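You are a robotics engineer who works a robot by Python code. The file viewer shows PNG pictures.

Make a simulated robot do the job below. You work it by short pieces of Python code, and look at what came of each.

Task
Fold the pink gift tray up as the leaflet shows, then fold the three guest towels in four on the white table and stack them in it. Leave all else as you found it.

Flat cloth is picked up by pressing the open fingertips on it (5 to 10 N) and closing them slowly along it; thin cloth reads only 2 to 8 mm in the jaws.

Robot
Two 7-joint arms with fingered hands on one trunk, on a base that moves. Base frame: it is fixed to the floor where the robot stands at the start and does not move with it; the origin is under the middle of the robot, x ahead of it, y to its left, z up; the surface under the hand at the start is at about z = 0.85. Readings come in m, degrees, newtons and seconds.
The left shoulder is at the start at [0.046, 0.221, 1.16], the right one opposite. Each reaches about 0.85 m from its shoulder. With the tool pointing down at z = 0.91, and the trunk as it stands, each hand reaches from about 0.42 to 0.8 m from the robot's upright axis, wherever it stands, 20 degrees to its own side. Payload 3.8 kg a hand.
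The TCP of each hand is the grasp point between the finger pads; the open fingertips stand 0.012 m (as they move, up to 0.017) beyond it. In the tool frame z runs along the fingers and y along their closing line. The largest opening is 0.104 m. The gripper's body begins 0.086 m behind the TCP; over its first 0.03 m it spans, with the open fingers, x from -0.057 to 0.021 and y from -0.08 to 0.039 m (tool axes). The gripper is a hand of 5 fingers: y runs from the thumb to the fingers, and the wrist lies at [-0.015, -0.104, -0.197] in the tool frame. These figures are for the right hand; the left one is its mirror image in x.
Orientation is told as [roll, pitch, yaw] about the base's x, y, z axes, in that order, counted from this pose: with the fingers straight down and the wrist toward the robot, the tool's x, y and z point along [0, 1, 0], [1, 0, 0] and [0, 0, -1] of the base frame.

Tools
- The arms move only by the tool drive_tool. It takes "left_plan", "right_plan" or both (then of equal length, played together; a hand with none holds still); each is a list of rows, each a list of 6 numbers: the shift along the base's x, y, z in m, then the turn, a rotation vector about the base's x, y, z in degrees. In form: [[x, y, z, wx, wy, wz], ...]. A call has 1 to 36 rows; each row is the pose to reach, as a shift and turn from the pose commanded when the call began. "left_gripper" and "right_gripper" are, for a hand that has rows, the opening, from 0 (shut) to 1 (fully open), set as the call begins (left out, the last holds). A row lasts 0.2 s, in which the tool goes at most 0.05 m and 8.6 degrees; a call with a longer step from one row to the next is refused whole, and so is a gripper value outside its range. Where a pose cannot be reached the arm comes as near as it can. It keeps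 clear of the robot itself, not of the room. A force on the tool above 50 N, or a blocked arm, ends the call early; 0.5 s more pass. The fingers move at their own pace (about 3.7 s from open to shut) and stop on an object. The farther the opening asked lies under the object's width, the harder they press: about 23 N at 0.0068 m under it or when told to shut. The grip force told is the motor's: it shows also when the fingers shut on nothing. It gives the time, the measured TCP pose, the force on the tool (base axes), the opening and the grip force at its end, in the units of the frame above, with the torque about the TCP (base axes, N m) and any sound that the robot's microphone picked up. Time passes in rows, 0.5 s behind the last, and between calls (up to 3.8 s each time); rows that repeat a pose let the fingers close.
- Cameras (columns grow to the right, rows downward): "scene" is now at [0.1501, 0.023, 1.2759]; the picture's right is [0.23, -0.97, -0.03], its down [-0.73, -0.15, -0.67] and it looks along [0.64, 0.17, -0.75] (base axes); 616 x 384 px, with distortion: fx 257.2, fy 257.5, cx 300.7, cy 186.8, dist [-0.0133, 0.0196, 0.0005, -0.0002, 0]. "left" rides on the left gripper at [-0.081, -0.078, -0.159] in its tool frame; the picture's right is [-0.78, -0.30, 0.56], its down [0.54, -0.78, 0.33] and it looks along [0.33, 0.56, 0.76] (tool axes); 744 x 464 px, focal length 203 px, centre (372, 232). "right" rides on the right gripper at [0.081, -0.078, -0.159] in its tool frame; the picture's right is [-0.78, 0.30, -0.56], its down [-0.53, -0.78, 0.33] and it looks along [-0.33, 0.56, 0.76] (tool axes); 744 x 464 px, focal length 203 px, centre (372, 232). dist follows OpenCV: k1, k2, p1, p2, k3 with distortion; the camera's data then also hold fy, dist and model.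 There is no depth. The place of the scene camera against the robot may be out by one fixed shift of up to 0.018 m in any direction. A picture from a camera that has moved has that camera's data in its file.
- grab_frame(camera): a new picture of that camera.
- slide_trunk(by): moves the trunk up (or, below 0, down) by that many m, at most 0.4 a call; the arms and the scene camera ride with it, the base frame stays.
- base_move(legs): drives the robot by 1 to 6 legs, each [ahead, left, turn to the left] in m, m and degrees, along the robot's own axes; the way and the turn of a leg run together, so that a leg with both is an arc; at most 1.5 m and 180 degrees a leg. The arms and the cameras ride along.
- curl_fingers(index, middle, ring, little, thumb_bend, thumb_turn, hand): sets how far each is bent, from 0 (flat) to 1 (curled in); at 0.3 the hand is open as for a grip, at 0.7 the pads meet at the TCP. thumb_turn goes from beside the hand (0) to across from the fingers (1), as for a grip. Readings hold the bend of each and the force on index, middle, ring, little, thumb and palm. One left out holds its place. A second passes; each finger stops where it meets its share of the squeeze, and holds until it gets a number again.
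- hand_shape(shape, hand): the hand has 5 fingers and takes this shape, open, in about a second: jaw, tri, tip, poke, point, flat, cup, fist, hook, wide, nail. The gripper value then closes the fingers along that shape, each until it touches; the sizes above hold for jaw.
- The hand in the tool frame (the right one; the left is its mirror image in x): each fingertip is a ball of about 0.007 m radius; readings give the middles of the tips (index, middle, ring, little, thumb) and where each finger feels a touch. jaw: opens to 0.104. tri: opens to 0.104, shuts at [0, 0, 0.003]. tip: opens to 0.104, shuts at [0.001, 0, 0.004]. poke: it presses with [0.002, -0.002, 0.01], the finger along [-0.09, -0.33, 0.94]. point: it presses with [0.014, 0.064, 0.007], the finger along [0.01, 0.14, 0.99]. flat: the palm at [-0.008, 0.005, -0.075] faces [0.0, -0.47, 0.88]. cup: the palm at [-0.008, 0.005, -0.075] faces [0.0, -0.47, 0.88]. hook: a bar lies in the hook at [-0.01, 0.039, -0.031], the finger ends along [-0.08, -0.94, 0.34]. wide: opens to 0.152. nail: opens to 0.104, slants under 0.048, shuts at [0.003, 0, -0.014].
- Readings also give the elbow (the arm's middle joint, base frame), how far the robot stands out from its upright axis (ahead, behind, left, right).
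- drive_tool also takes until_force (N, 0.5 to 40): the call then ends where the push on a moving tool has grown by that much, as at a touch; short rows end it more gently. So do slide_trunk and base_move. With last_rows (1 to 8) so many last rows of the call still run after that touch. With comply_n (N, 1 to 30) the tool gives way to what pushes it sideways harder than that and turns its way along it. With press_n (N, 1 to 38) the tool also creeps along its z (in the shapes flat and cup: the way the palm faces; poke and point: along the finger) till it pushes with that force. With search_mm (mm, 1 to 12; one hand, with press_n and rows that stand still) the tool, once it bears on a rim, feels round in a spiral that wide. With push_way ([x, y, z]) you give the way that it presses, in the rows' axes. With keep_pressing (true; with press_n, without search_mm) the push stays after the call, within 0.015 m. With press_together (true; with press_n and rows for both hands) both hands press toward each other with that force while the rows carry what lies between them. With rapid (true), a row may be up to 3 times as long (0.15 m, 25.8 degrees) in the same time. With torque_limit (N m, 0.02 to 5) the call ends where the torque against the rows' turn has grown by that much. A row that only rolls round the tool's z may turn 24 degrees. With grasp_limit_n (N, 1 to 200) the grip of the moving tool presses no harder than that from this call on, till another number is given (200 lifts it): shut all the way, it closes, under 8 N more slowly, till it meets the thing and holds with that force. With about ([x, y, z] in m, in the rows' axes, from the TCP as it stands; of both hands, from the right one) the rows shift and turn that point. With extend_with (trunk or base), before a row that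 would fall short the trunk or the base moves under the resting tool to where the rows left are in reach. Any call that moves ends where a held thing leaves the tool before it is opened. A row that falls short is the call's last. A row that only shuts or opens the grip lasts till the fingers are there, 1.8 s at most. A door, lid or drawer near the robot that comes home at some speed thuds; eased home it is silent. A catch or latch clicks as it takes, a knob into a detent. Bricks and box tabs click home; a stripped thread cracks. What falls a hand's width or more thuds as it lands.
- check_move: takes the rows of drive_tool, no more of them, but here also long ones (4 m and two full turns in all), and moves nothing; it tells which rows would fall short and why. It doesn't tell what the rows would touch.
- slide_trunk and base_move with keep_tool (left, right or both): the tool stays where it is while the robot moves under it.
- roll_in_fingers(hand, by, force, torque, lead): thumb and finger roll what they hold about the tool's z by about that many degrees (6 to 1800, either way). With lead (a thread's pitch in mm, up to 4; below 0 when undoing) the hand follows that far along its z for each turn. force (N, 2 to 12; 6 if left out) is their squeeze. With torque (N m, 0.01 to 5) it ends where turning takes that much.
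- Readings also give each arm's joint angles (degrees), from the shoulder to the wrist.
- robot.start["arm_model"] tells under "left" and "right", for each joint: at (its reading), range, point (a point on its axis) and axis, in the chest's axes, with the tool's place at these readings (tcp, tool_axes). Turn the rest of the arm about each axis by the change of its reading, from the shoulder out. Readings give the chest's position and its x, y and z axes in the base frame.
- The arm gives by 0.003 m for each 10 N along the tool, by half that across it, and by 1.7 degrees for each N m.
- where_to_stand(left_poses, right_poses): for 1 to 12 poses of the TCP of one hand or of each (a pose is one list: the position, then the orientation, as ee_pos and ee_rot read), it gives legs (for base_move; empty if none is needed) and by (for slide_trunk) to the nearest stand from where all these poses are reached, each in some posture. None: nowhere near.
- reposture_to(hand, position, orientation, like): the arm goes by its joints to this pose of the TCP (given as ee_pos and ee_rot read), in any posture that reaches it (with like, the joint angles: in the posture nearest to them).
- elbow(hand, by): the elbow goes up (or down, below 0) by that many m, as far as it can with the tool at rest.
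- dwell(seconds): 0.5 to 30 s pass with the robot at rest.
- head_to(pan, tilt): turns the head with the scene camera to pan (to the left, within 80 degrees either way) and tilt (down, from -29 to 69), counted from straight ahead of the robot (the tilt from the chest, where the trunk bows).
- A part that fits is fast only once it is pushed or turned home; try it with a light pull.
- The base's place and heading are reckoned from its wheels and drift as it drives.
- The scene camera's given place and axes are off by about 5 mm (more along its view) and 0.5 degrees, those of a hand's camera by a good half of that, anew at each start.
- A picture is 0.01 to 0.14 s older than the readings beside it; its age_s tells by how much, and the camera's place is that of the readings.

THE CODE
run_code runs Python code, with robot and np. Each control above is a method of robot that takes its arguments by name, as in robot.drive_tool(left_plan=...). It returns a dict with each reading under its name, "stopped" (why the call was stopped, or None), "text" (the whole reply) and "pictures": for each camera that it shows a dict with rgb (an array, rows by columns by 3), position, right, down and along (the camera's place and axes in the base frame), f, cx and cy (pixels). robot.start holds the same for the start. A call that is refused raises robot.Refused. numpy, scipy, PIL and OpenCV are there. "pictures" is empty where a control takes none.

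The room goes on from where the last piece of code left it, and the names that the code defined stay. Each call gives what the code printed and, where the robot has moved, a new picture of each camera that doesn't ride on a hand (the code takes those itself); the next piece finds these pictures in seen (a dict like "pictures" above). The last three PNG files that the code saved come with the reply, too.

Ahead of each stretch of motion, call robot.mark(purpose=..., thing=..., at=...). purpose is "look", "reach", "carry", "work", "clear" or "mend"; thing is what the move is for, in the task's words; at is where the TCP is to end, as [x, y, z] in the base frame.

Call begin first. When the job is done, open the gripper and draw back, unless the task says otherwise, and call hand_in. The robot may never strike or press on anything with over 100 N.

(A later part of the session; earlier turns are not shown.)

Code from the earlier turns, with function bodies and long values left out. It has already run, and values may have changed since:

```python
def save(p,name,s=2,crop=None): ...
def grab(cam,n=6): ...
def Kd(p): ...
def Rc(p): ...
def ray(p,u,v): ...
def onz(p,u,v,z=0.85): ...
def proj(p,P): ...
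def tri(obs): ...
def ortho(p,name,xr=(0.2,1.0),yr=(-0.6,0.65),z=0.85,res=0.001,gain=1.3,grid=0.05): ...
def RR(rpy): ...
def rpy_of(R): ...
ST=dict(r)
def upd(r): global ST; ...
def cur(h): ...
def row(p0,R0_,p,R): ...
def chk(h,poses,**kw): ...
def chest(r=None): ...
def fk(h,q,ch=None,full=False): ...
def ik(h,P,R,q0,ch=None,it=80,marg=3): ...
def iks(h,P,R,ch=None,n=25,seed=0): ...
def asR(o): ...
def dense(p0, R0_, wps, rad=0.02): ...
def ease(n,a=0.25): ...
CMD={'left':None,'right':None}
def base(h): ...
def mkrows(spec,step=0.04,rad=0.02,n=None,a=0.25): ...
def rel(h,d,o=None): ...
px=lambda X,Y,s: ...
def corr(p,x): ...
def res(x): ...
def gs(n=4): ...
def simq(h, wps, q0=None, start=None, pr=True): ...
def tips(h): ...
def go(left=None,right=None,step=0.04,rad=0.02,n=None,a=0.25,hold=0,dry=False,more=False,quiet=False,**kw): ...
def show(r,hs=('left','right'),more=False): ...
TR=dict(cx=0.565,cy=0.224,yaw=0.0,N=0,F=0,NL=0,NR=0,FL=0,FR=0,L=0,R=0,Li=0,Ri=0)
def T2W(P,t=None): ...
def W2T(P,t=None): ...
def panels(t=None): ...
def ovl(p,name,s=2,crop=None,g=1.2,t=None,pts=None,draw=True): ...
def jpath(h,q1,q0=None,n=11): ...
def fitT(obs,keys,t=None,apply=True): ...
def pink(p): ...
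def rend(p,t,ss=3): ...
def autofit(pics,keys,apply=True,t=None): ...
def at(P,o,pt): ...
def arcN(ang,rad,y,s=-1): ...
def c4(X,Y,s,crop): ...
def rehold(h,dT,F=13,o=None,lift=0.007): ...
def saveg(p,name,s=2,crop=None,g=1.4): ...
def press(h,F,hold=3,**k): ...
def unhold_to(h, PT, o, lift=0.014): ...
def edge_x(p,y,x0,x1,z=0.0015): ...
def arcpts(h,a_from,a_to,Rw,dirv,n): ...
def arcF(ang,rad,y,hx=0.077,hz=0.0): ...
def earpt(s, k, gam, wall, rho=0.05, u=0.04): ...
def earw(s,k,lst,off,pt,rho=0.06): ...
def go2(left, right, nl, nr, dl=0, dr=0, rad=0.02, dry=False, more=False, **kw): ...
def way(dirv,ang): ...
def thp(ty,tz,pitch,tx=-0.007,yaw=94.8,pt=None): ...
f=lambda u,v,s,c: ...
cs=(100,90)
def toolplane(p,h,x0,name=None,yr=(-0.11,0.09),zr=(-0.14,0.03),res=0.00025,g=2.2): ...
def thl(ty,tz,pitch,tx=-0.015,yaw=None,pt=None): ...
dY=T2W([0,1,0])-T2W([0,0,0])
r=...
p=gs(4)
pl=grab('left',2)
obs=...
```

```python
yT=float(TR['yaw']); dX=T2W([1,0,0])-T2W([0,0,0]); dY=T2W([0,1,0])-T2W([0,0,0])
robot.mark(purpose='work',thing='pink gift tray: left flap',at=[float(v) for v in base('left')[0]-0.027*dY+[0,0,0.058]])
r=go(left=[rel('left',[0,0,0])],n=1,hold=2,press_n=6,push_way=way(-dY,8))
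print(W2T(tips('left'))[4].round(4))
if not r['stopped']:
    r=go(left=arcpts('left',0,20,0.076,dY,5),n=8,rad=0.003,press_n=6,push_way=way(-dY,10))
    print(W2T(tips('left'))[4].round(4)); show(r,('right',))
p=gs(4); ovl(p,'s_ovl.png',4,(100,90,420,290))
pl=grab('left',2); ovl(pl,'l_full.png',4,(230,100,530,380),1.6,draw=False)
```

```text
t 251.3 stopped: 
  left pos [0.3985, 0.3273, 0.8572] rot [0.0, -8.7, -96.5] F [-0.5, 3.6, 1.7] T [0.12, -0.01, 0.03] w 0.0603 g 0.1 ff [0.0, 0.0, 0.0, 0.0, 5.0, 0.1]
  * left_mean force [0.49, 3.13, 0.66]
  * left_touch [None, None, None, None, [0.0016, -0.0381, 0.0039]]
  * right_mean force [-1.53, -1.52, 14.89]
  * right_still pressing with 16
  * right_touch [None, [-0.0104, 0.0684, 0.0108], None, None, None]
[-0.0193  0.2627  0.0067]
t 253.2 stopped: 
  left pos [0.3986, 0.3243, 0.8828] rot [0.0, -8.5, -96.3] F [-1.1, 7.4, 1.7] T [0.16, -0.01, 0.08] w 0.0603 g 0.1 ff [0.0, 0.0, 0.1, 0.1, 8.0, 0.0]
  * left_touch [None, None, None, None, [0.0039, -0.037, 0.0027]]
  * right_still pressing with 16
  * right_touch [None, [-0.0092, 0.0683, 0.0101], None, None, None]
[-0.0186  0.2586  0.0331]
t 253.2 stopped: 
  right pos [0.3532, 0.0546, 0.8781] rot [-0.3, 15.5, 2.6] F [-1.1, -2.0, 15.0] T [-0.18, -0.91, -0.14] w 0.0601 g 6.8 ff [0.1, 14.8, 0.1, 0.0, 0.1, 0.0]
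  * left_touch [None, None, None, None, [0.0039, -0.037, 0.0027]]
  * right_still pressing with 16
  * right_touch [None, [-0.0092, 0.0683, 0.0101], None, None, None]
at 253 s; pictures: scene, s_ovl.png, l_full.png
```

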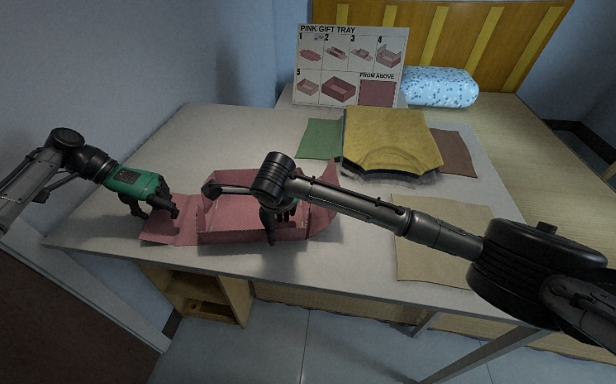

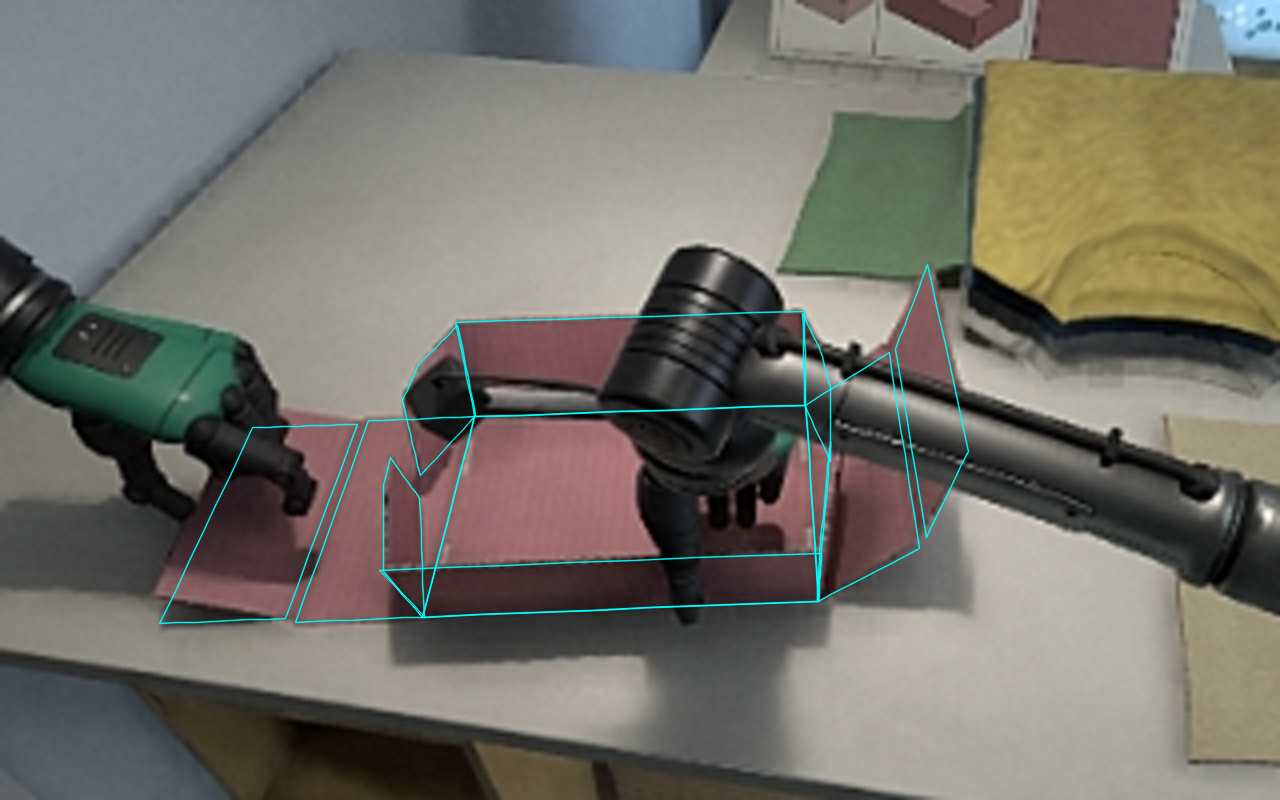

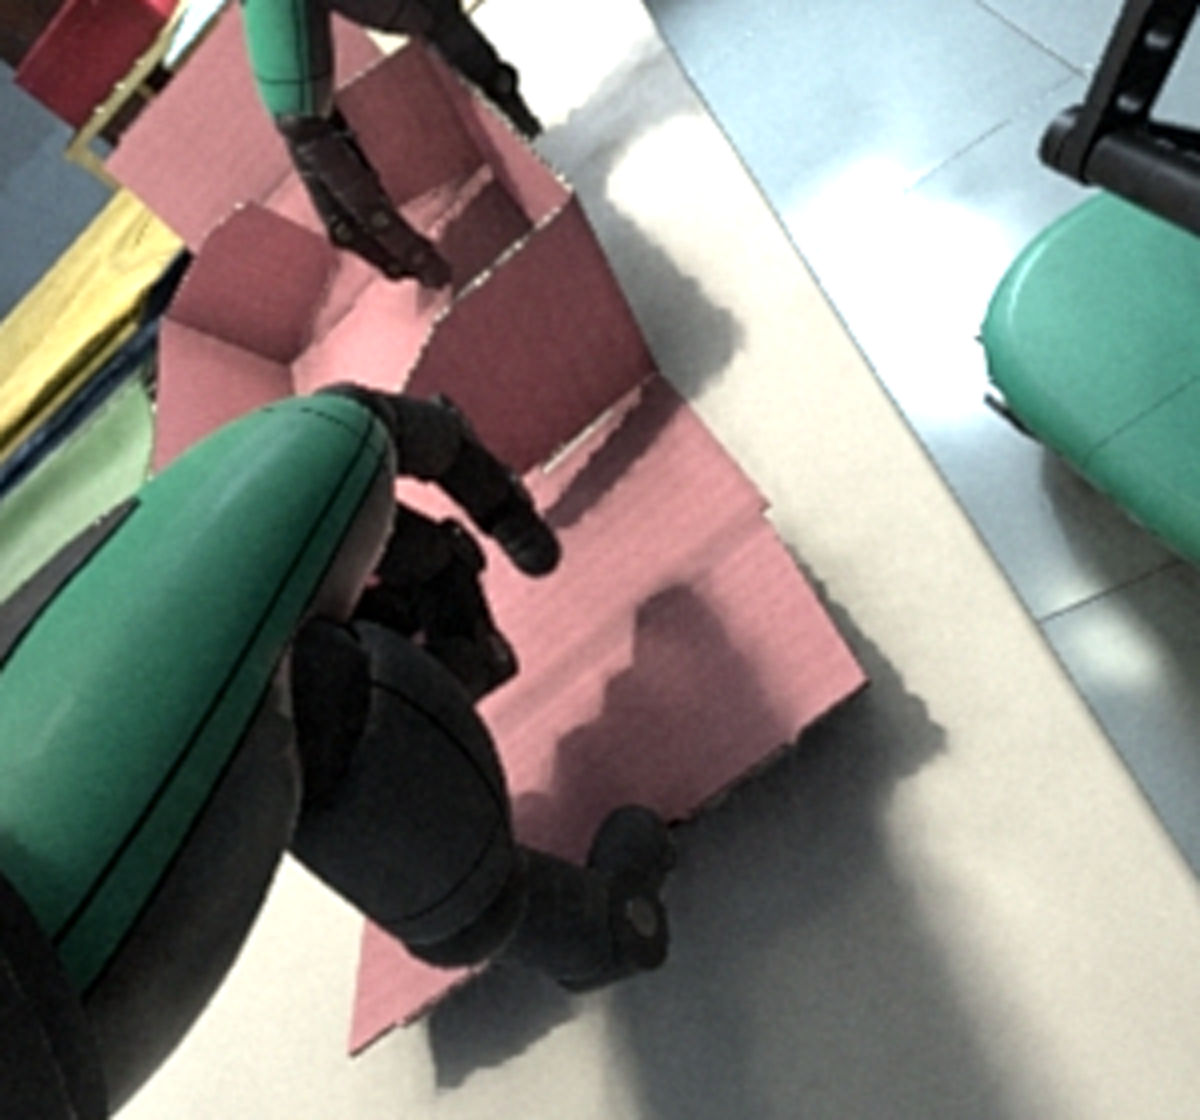

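```python
r=go(left=arcpts('left',20,49,0.076,dY,6),n=9,rad=0.003,press_n=5,push_way=way(-dY,30))
print(W2T(tips('left'))[4].round(4)); show(r,('right',))
p=gs(4); ovl(p,'s_ovl.png',4,(100,90,420,290))
pl=grab('left',2); ovl(pl,'l_full.png',4,(230,100,530,380),1.6,draw=False)
```

```text
t 255.5 stopped: 
  left pos [0.3994, 0.3001, 0.9152] rot [0.1, -8.8, -96.5] F [0.1, -0.1, -0.5] T [-0.03, 0.02, -0.01] w 0.0601 g 0.1 ff [0.1, 0.0, 0.0, 0.0, 0.1, 0.0]
  * right_still pressing with 16
  * right_touch [None, [-0.0108, 0.0686, 0.0102], None, None, None]
[-0.0195  0.2337  0.0658]
t 255.5 stopped: 
  right pos [0.3533, 0.0542, 0.8782] rot [-0.2, 15.5, 2.7] F [-1.4, -1.4, 15.1] T [-0.16, -0.91, -0.1] w 0.0601 g 8.1 ff [0.0, 14.8, 0.1, 0.1, 0.2, 0.0]
  * right_still pressing with 16
  * right_touch [None, [-0.0108, 0.0686, 0.0102], None, None, None]
at 256 s; pictures: scene, s_ovl.png, l_full.png
```

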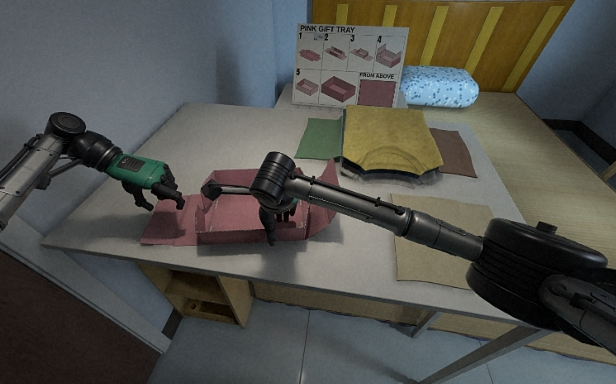

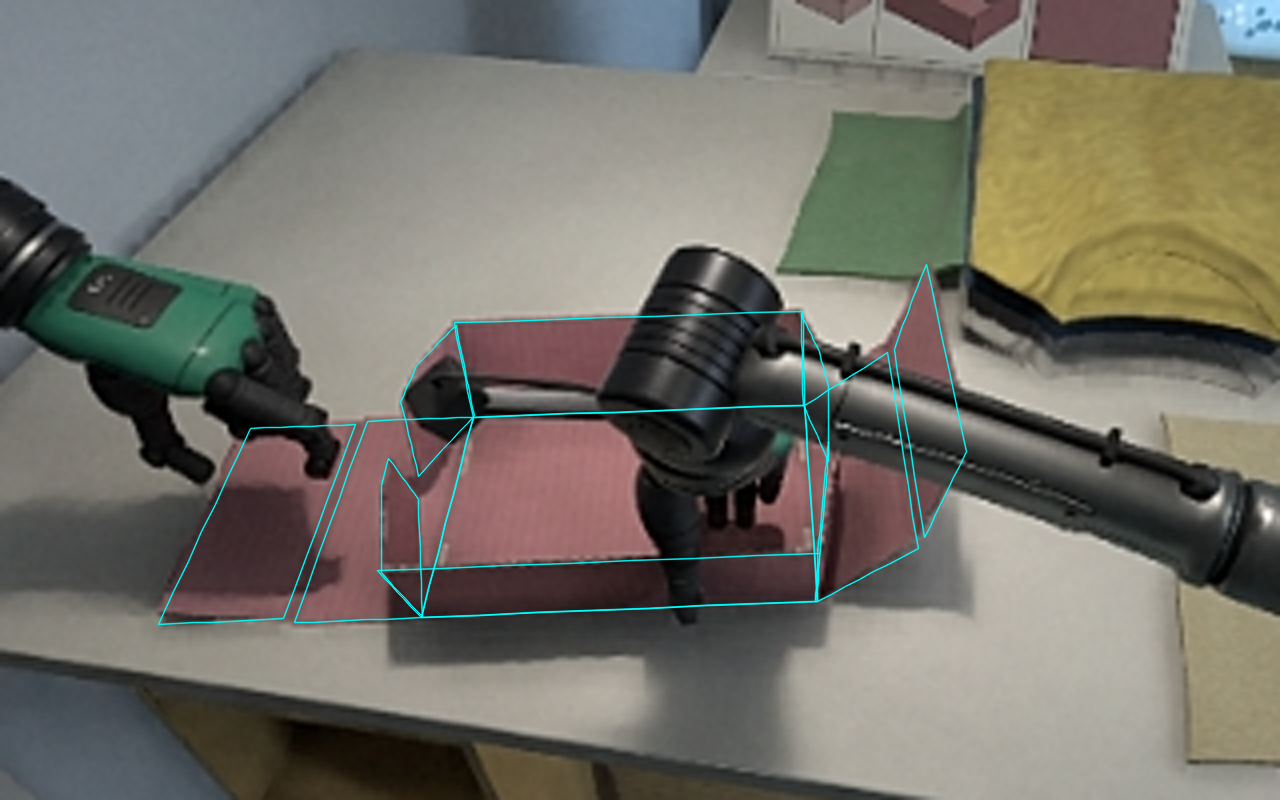

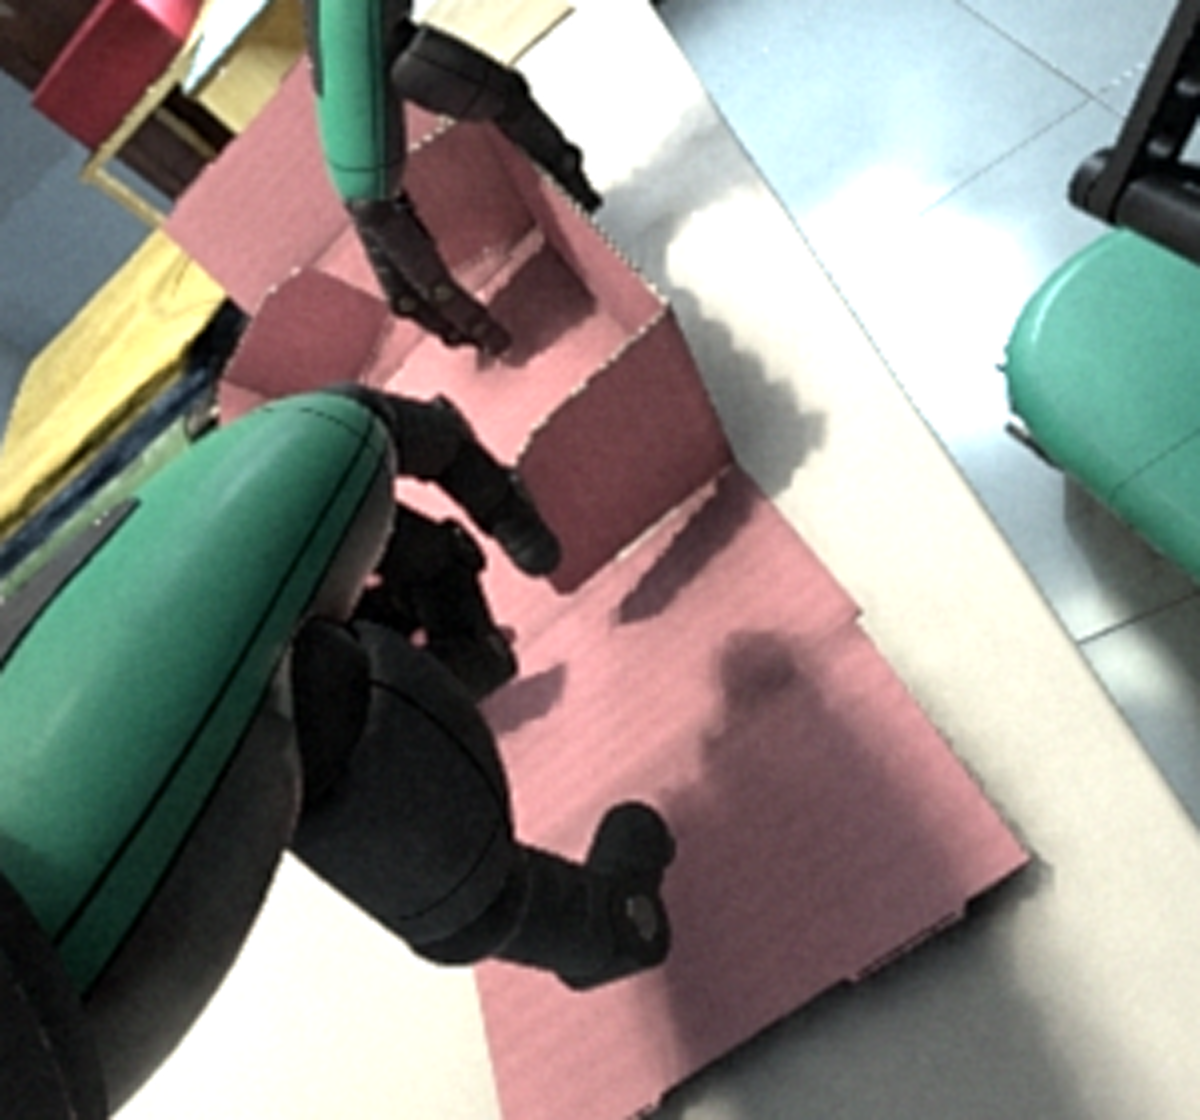

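```python
p=gs(8); pl=grab('left',6); pr=grab('right',6)
saveg(p,'a.png',10,(125,195,215,255),1.6)
saveg(pl,'b.png',7,(350,260,520,420),1.8)
ovl(pr,'c.png',3,(0,0,400,260),1.4)
for ang in (0,4,6,8,10):
    t=dict(TR); t['Li']=ang; P=panels(t)['Li']
    print(ang,W2T(P[2]).round(4),((proj(p,P[2])-[125,195]+.5)*10-.5).round(),((proj(pl,P[1:3])-[350,260]+.5)*7-.5).round().tolist())
```

```text
0 [-0.078  0.265  0.001] [[145. 510.]] [[78.0, 983.0], [988.0, 396.0]]
4 [-0.078   0.2648  0.0062] [[135. 498.]] [[55.0, 985.0], [978.0, 388.0]]
6 [-0.078   0.2646  0.0088] [[131. 491.]] [[43.0, 985.0], [972.0, 382.0]]
8 [-0.078   0.2643  0.0114] [[128. 485.]] [[30.0, 984.0], [965.0, 376.0]]
10 [-0.078   0.2639  0.0139] [[124. 478.]] [[18.0, 983.0], [958.0, 369.0]]
at 256 s; pictures: a.png, b.png, c.png
```

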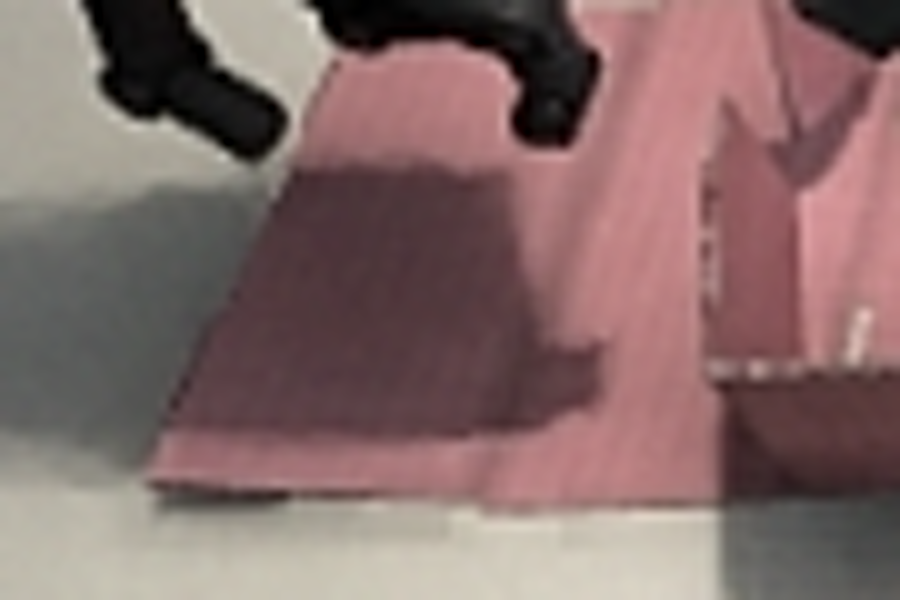

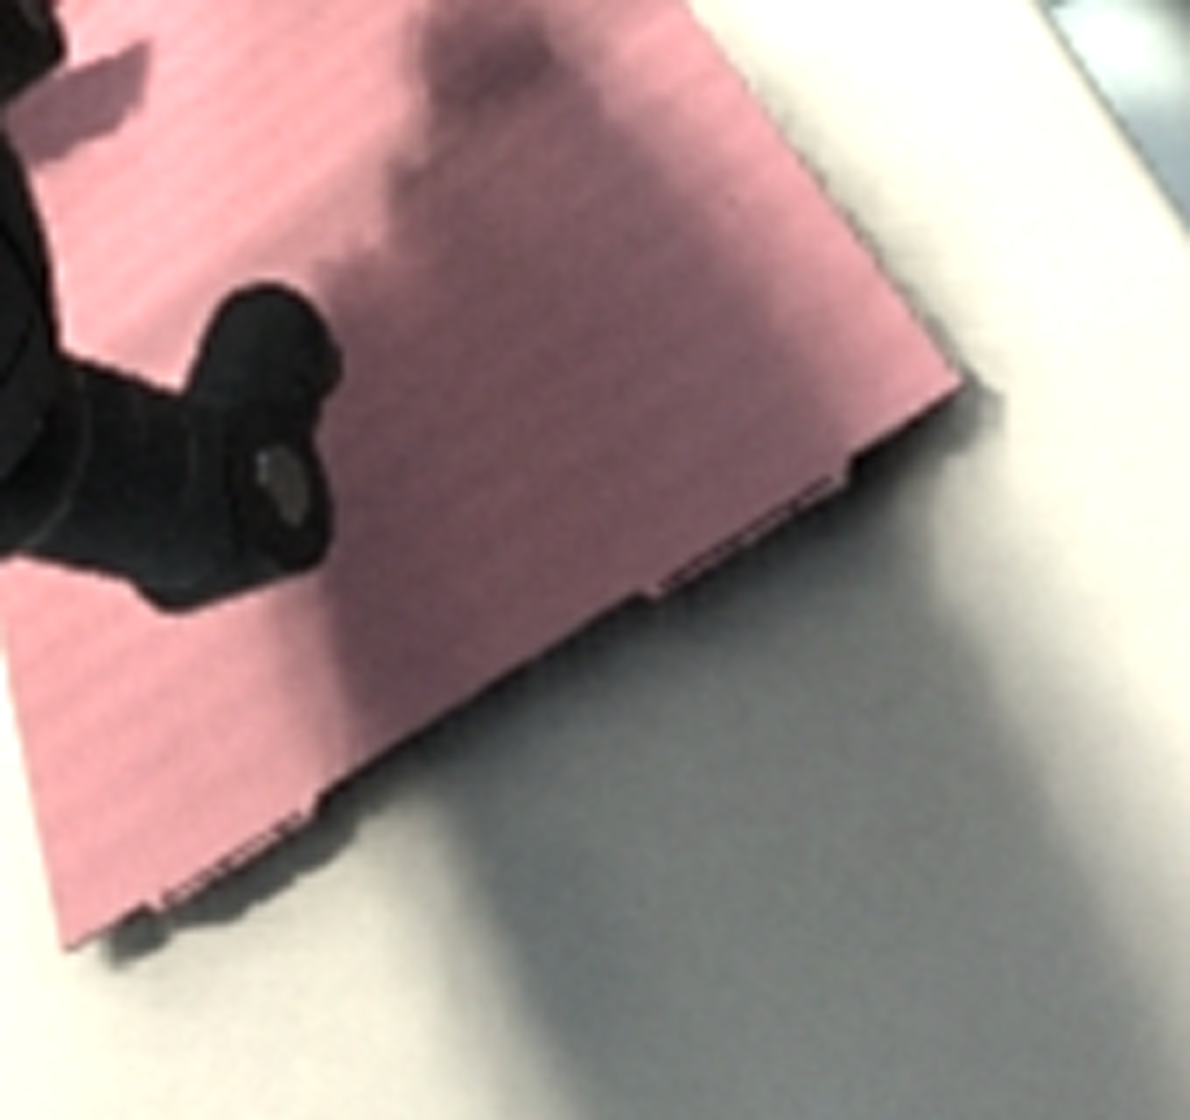

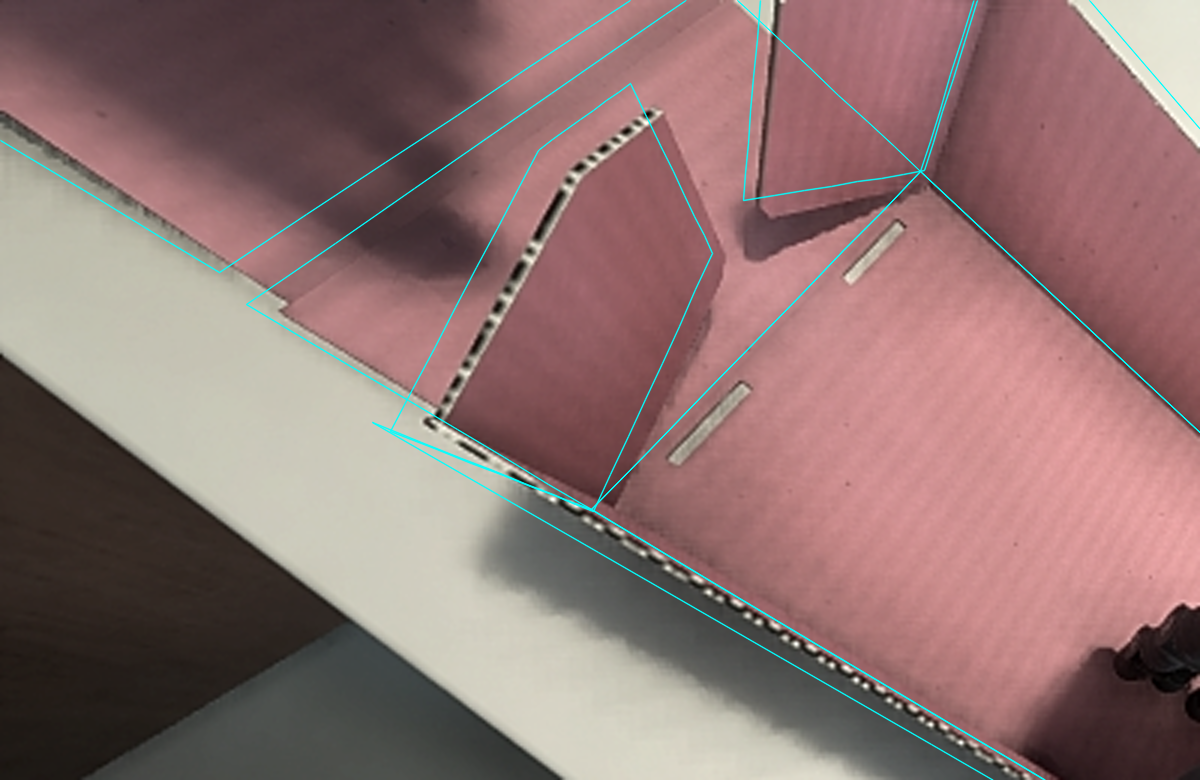

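```python
TR['Li']=6
oL=[0,-15,yT-90]
Pf=at(T2W([-0.012,0.283,0.017]),oL,[0,-0.034,0.005])[0]
robot.mark(purpose='mend',thing='pink gift tray: left flap edge',at=[float(v) for v in Pf])
CMD['left']=None
r=go(left=[(Pf+[0,-0.004,0.04],oL)],step=0.03)
r=upd(robot.hand_shape(shape='jaw',hand='left'))
r=go(left=[(Pf,oL)],n=9,left_gripper=0.52,more=True)
print(W2T(tips('left')).round(4)); show(r,('right',))
p=gs(4); ovl(p,'s_ovl.png',4,(60,90,380,290))
pl=grab('left',2); ovl(pl,'l_full.png',4,(230,100,530,380),1.6)
```

```text
t 257.1 stopped: 
  left pos [0.4114, 0.3526, 0.9194] rot [-0.1, -15.2, -87.2] F [0.2, -0.1, -0.5] T [-0.02, 0.03, -0.03] w 0.0601 g 0.0 ff [0.0, 0.0, 0.0, 0.0, 0.1, 0.0]
  * right_still pressing with 16
  * right_touch [None, [-0.01, 0.0685, 0.0098], None, None, None]
t 260.3 stopped: 
  left pos [0.4116, 0.3563, 0.88] rot [-0.1, -15.2, -87.3] F [0.0, -0.1, -0.2] T [0.0, 0.0, -0.01] w 0.0533 g 0.1 ff [0.0, 0.0, 0.0, 0.1, 0.0, 0.0]
    q [50.8, 35.2, -18.5, 32.5, 87.0, -98.6, -107.4] elb [0.1259, 0.381, 1.1129] tips [[-0.0058, 0.034, 0.0039], [0.0112, 0.0338, 0.0038], [0.0263, 0.0355, 0.0002], [0.0436, 0.0365, -0.0118], [0.0002, -0.035, 0.0031]] bend [0.49, 0.49, 0.49, 0.49, 0.49, 1.0]
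  * right_still pressing with 16
  * right_touch [None, [-0.0103, 0.0673, 0.0102], None, None, None]
[[-0.0164  0.2181  0.0352]
 [ 0.0006  0.2183  0.0352]
 [ 0.0157  0.2175  0.0391]
 [ 0.0331  0.2196  0.0509]
 [-0.0101  0.2849  0.0178]]
t 260.3 stopped: 
  right pos [0.3532, 0.0542, 0.8782] rot [-0.2, 15.5, 2.7] F [-1.4, -1.3, 15.0] T [-0.16, -0.92, -0.1] w 0.0601 g 7.6 ff [0.1, 14.9, 0.0, 0.1, 0.2, 0.0]
  * right_still pressing with 16
  * right_touch [None, [-0.0103, 0.0673, 0.0102], None, None, None]
at 260 s; pictures: scene, s_ovl.png, l_full.png
```

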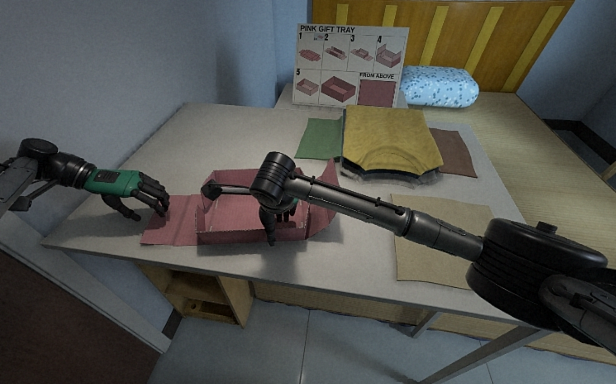

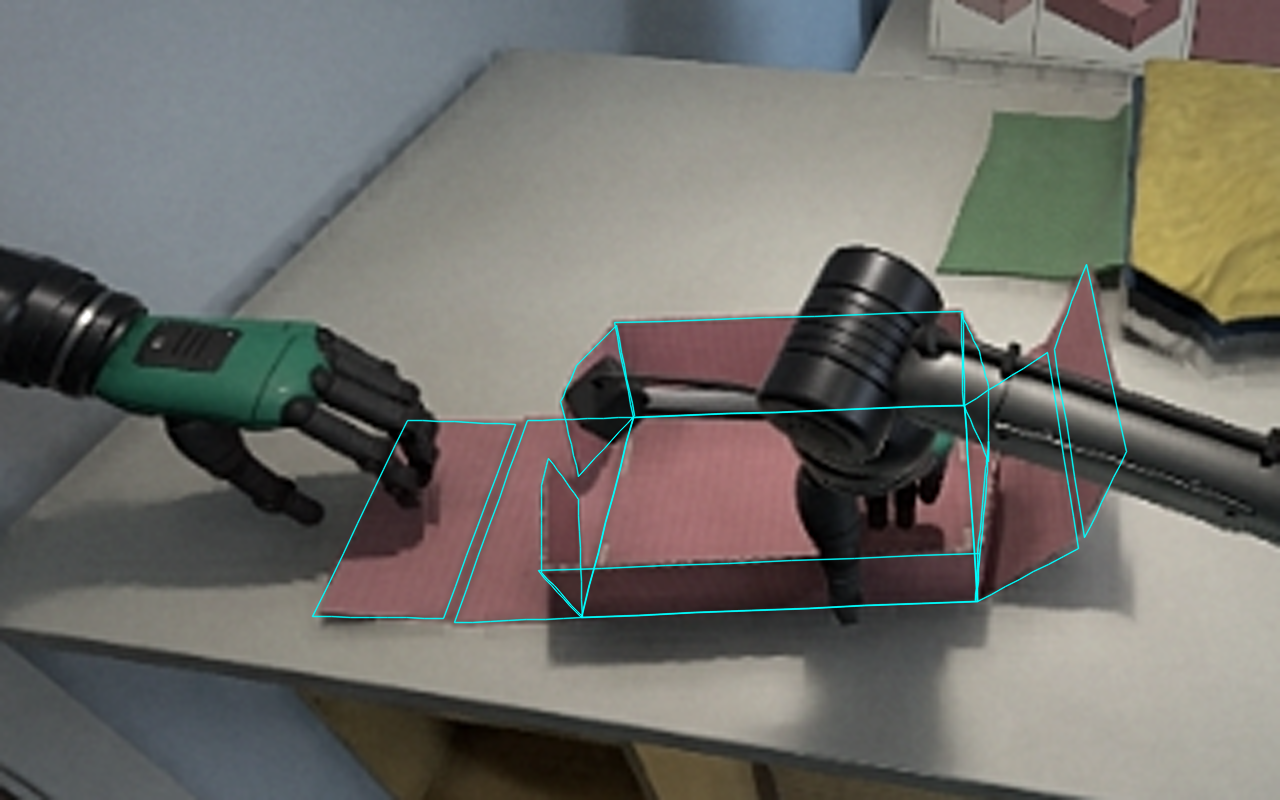

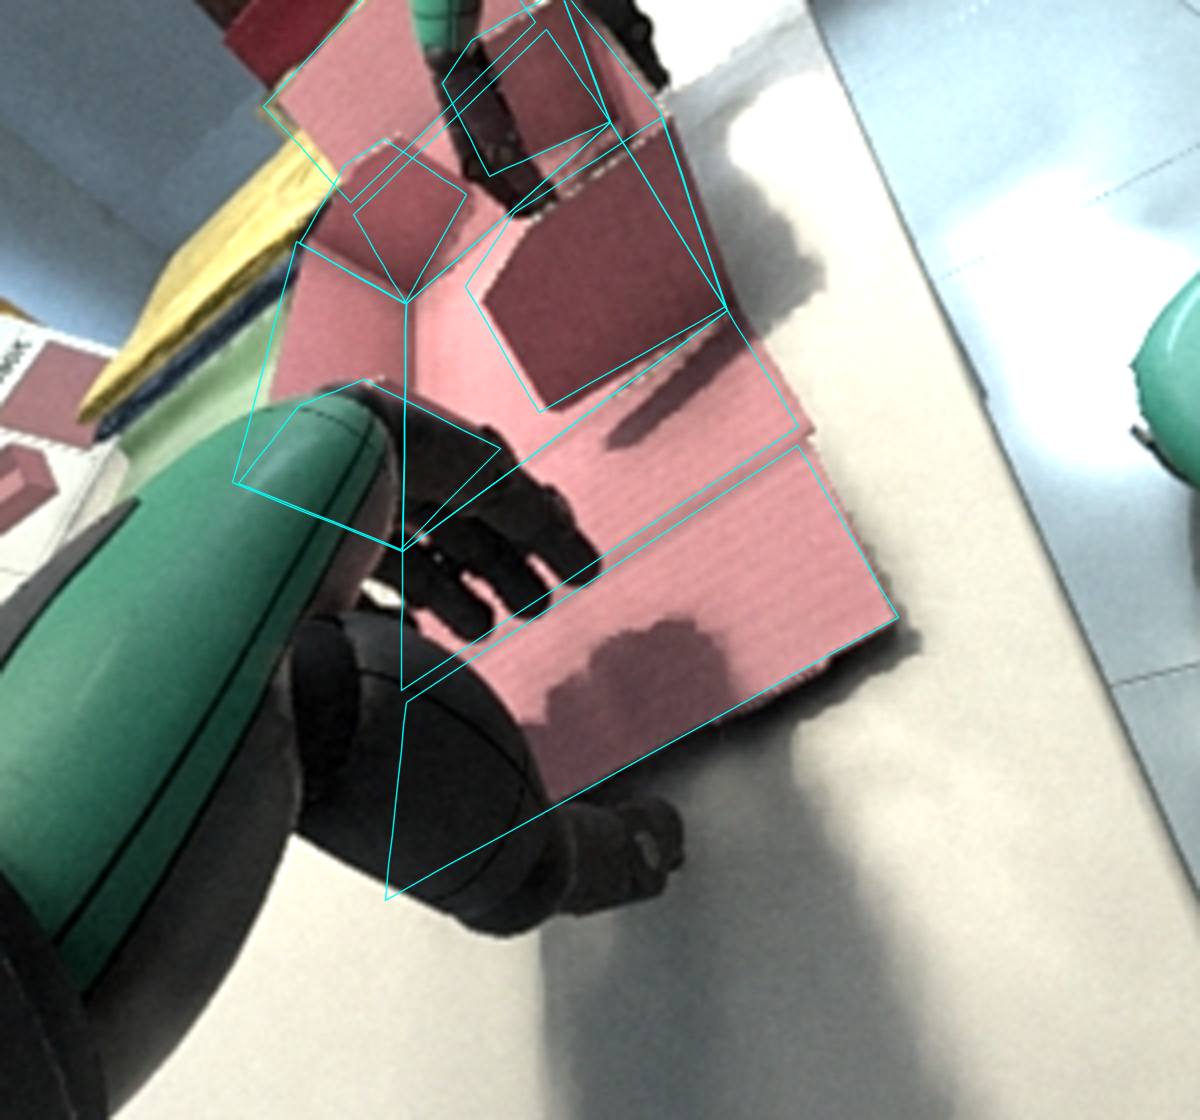

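```python
robot.mark(purpose='reach',thing='pink gift tray: left flap edge',at=[float(v) for v in base('left')[0]-0.016*dY+[0,0,-0.01]])
r=go(left=[rel('left',-0.003*dY+[0,0,-0.02])],n=5,until_force=2)
print(W2T(tips('left'))[4].round(4))
assert 'held thing' not in (r['stopped'] or '')
r=go(left=[rel('left',-0.024*dY)],n=7,until_force=3,more=True)
print(W2T(tips('left'))[4].round(4)); show(r,('right',))
p=gs(4); ovl(p,'s_ovl.png',8,(100,160,260,260))
pl=grab('left',2); ovl(pl,'l_full.png',4,(230,100,530,380),1.6,draw=False)
```

```text
t 261.7 stopped: stopped in row 5 (left hand): the force on the tool changed by as much as was asked; the commanded pose now li
  left pos [0.4113, 0.3549, 0.8686] rot [-0.1, -15.1, -87.3] F [-0.1, 0.1, 0.8] T [0.05, 0.01, -0.01] w 0.0533 g 0.1 ff [0.1, 0.0, 0.0, 0.1, 1.1, 0.0]
  * left_touch [None, None, None, None, [-0.0045, -0.0393, 0.0118]]
  * right_still pressing with 16
  * right_touch [None, [-0.0103, 0.0686, 0.0105], None, None, None]
[-0.0105  0.2835  0.0065]
t 263.8 stopped: stopped in row 7 (left hand): the force on the tool changed by as much as was asked; the commanded pose now li
  left pos [0.4124, 0.3354, 0.8693] rot [-0.1, -15.1, -87.2] F [-0.1, 2.9, -0.1] T [0.05, 0.02, -0.01] w 0.0546 g 0.1 ff [0.1, 0.0, 0.0, 0.1, 3.2, 0.1]
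    q [47.3, 34.1, -17.6, 37.3, 87.0, -96.5, -104.8] elb [0.1189, 0.3769, 1.0991] tips [[-0.0058, 0.034, 0.0039], [0.0112, 0.0338, 0.0038], [0.0263, 0.0355, 0.0002], [0.0436, 0.0365, -0.0118], [0.0, -0.037, 0.0025]] bend [0.49, 0.49, 0.49, 0.49, 0.5, 1.0]
  * left_touch [None, None, None, None, [-0.0001, -0.0304, 0.0055]]
  * right_still pressing with 16
  * right_touch [None, [-0.0088, 0.0679, 0.0112], None, None, [0.0037, -0.0225, -0.0354]]
[-0.0106  0.2661  0.0072]
t 263.8 stopped: stopped in row 7 (left hand): the force on the tool changed by as much as was asked; the commanded pose now li
  right pos [0.3537, 0.0544, 0.878] rot [-0.3, 15.3, 2.7] F [-1.9, -1.8, 16.6] T [-0.19, -0.98, -0.13] w 0.0588 g 8.6 ff [0.1, 16.1, 0.0, 0.0, 0.4, 0.1]
  * left_touch [None, None, None, None, [-0.0001, -0.0304, 0.0055]]
  * right_still pressing with 16
  * right_touch [None, [-0.0088, 0.0679, 0.0112], None, None, [0.0037, -0.0225, -0.0354]]
at 264 s; pictures: scene, s_ovl.png, l_full.png
```

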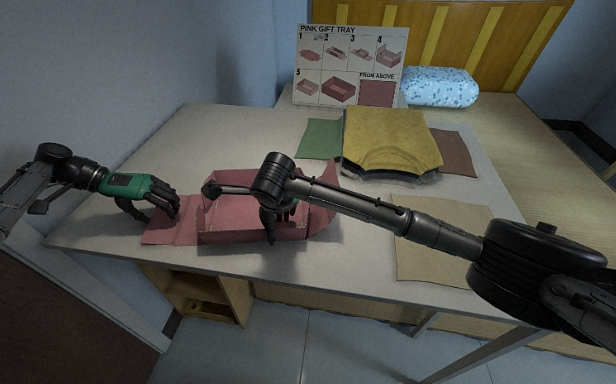

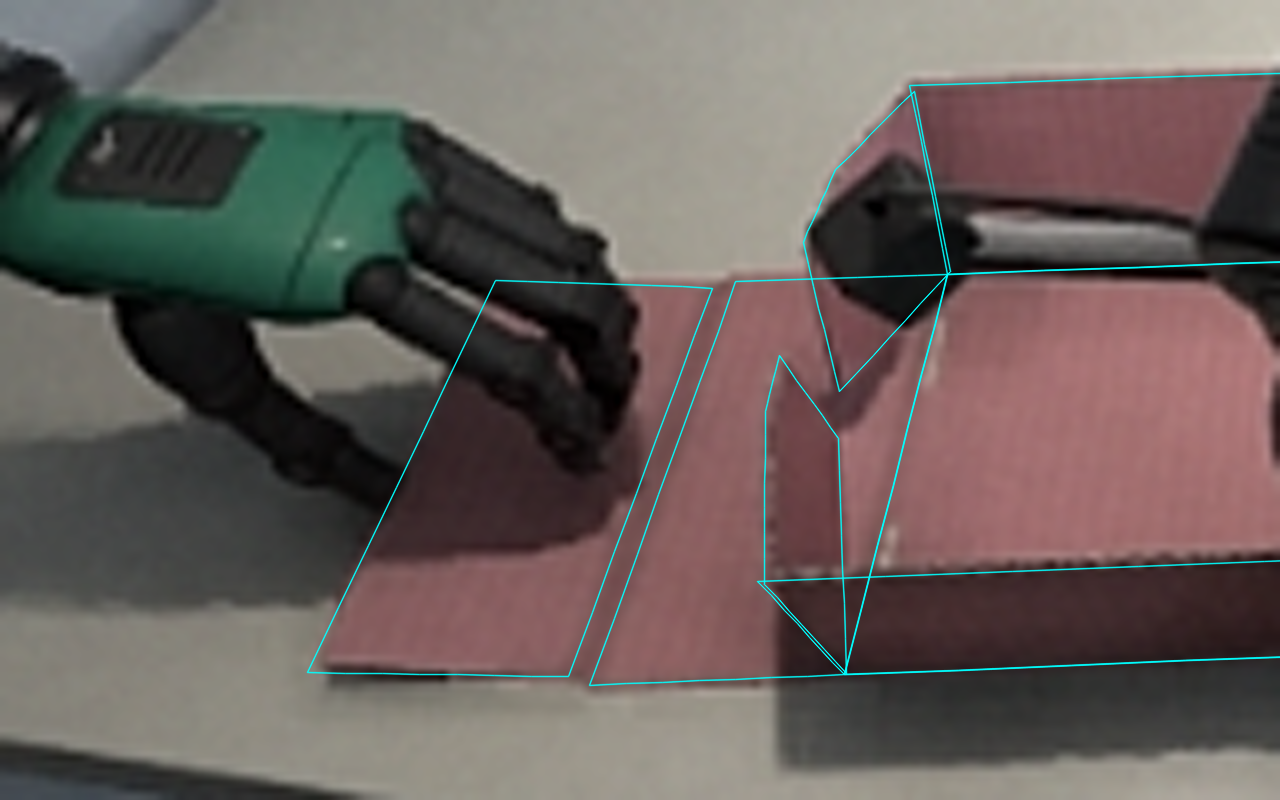

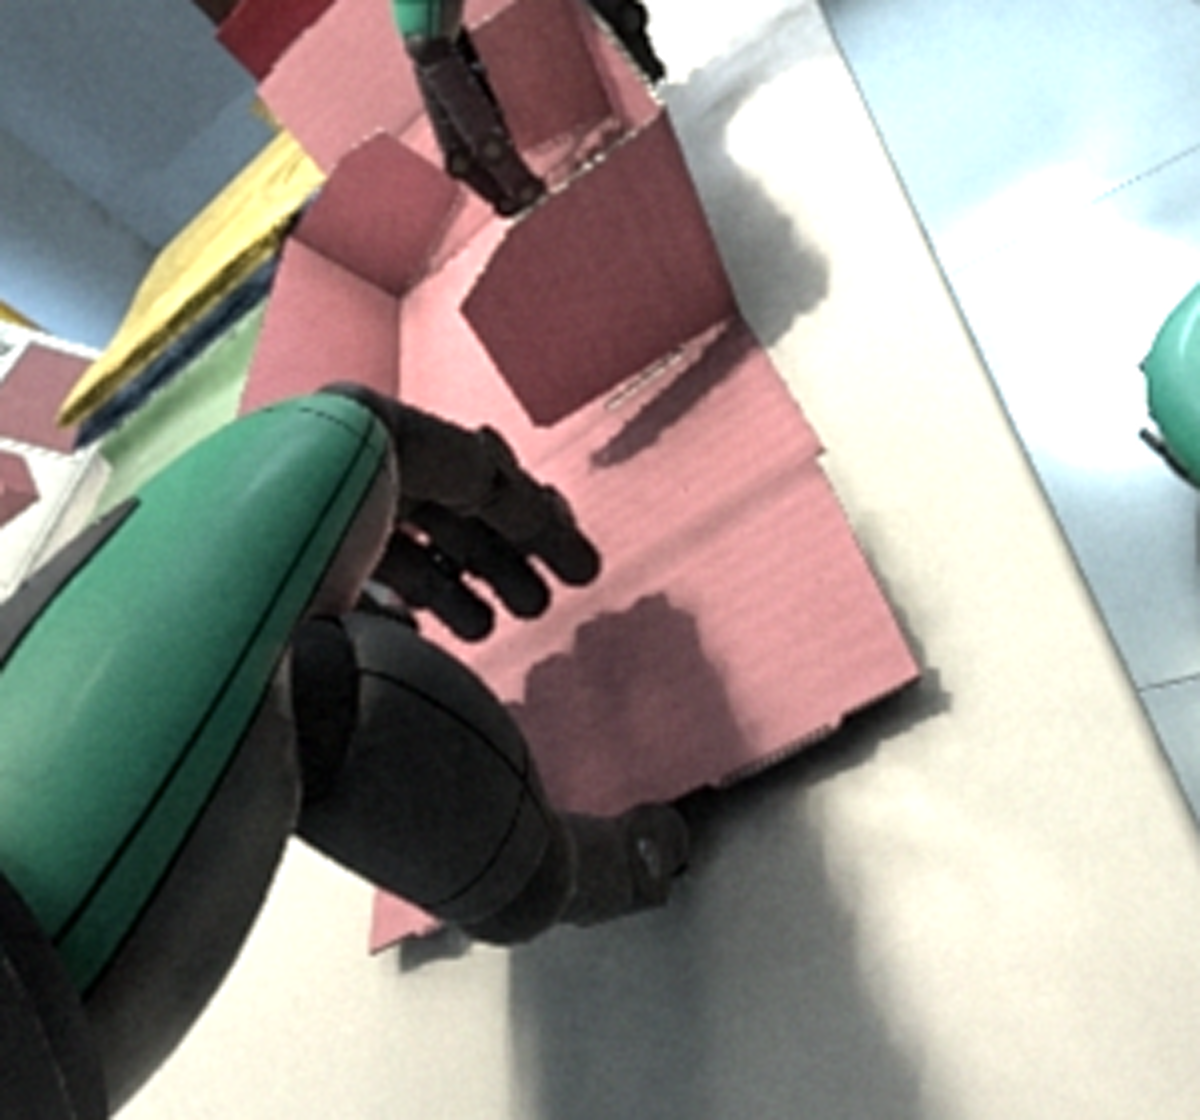

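```python
robot.mark(purpose='work',thing='pink gift tray: left flap',at=[float(v) for v in base('left')[0]-0.024*dY+[0,0,0.047]])
r=go(left=arcpts('left',6,46,0.076,dY,8),n=12,rad=0.003,press_n=3.5,push_way=way(-dY,0),more=True)
print(W2T(tips('left'))[4].round(4)); show(r,('right',))
p=gs(4); ovl(p,'s_ovl.png',8,(100,160,260,260),draw=False)
pl=grab('left',2); ovl(pl,'l_full.png',4,(230,100,530,380),1.6,draw=False)
```

```text
t 265.0 stopped: stopped in row 4 (right hand): the held thing left the tool; the commanded pose is now the measured one
  left pos [0.4125, 0.336, 0.8768] rot [-0.1, -15.1, -87.2] F [-0.2, 4.1, 0.7] T [0.11, 0.02, -0.02] w 0.0538 g 0.1 ff [0.0, 0.0, 0.1, 0.0, 4.5, 0.1]
    q [46.8, 34.6, -17.1, 39.3, 87.2, -97.0, -103.4] elb [0.117, 0.3788, 1.0989] tips [[-0.0058, 0.034, 0.0039], [0.0112, 0.0338, 0.0038], [0.0269, 0.0339, 0.0004], [0.0436, 0.0365, -0.0118], [-0.0002, -0.0345, 0.0024]] bend [0.49, 0.49, 0.49, 0.49, 0.49, 1.0]
  * left_touch [None, None, None, None, [0.0003, -0.0306, 0.006]]
  * right_still pressing with 16
  * right_touch [None, [-0.009, 0.0674, 0.0112], None, None, [0.0043, -0.022, -0.0352]]
[-0.0107  0.2643  0.0155]
t 265.0 stopped: stopped in row 4 (right hand): the held thing left the tool; the commanded pose is now the measured one
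  right pos [0.3537, 0.0544, 0.878] rot [-0.3, 15.3, 2.7] F [-1.9, -1.9, 16.2] T [-0.17, -0.99, -0.13] w 0.0603 g 8.3 ff [0.0, 15.9, 0.0, 0.0, 0.4, 0.0]
  * left_touch [None, None, None, None, [0.0003, -0.0306, 0.006]]
  * right_still pressing with 16
  * right_touch [None, [-0.009, 0.0674, 0.0112], None, None, [0.0043, -0.022, -0.0352]]
at 265 s; pictures: scene, s_ovl.png, l_full.png
```

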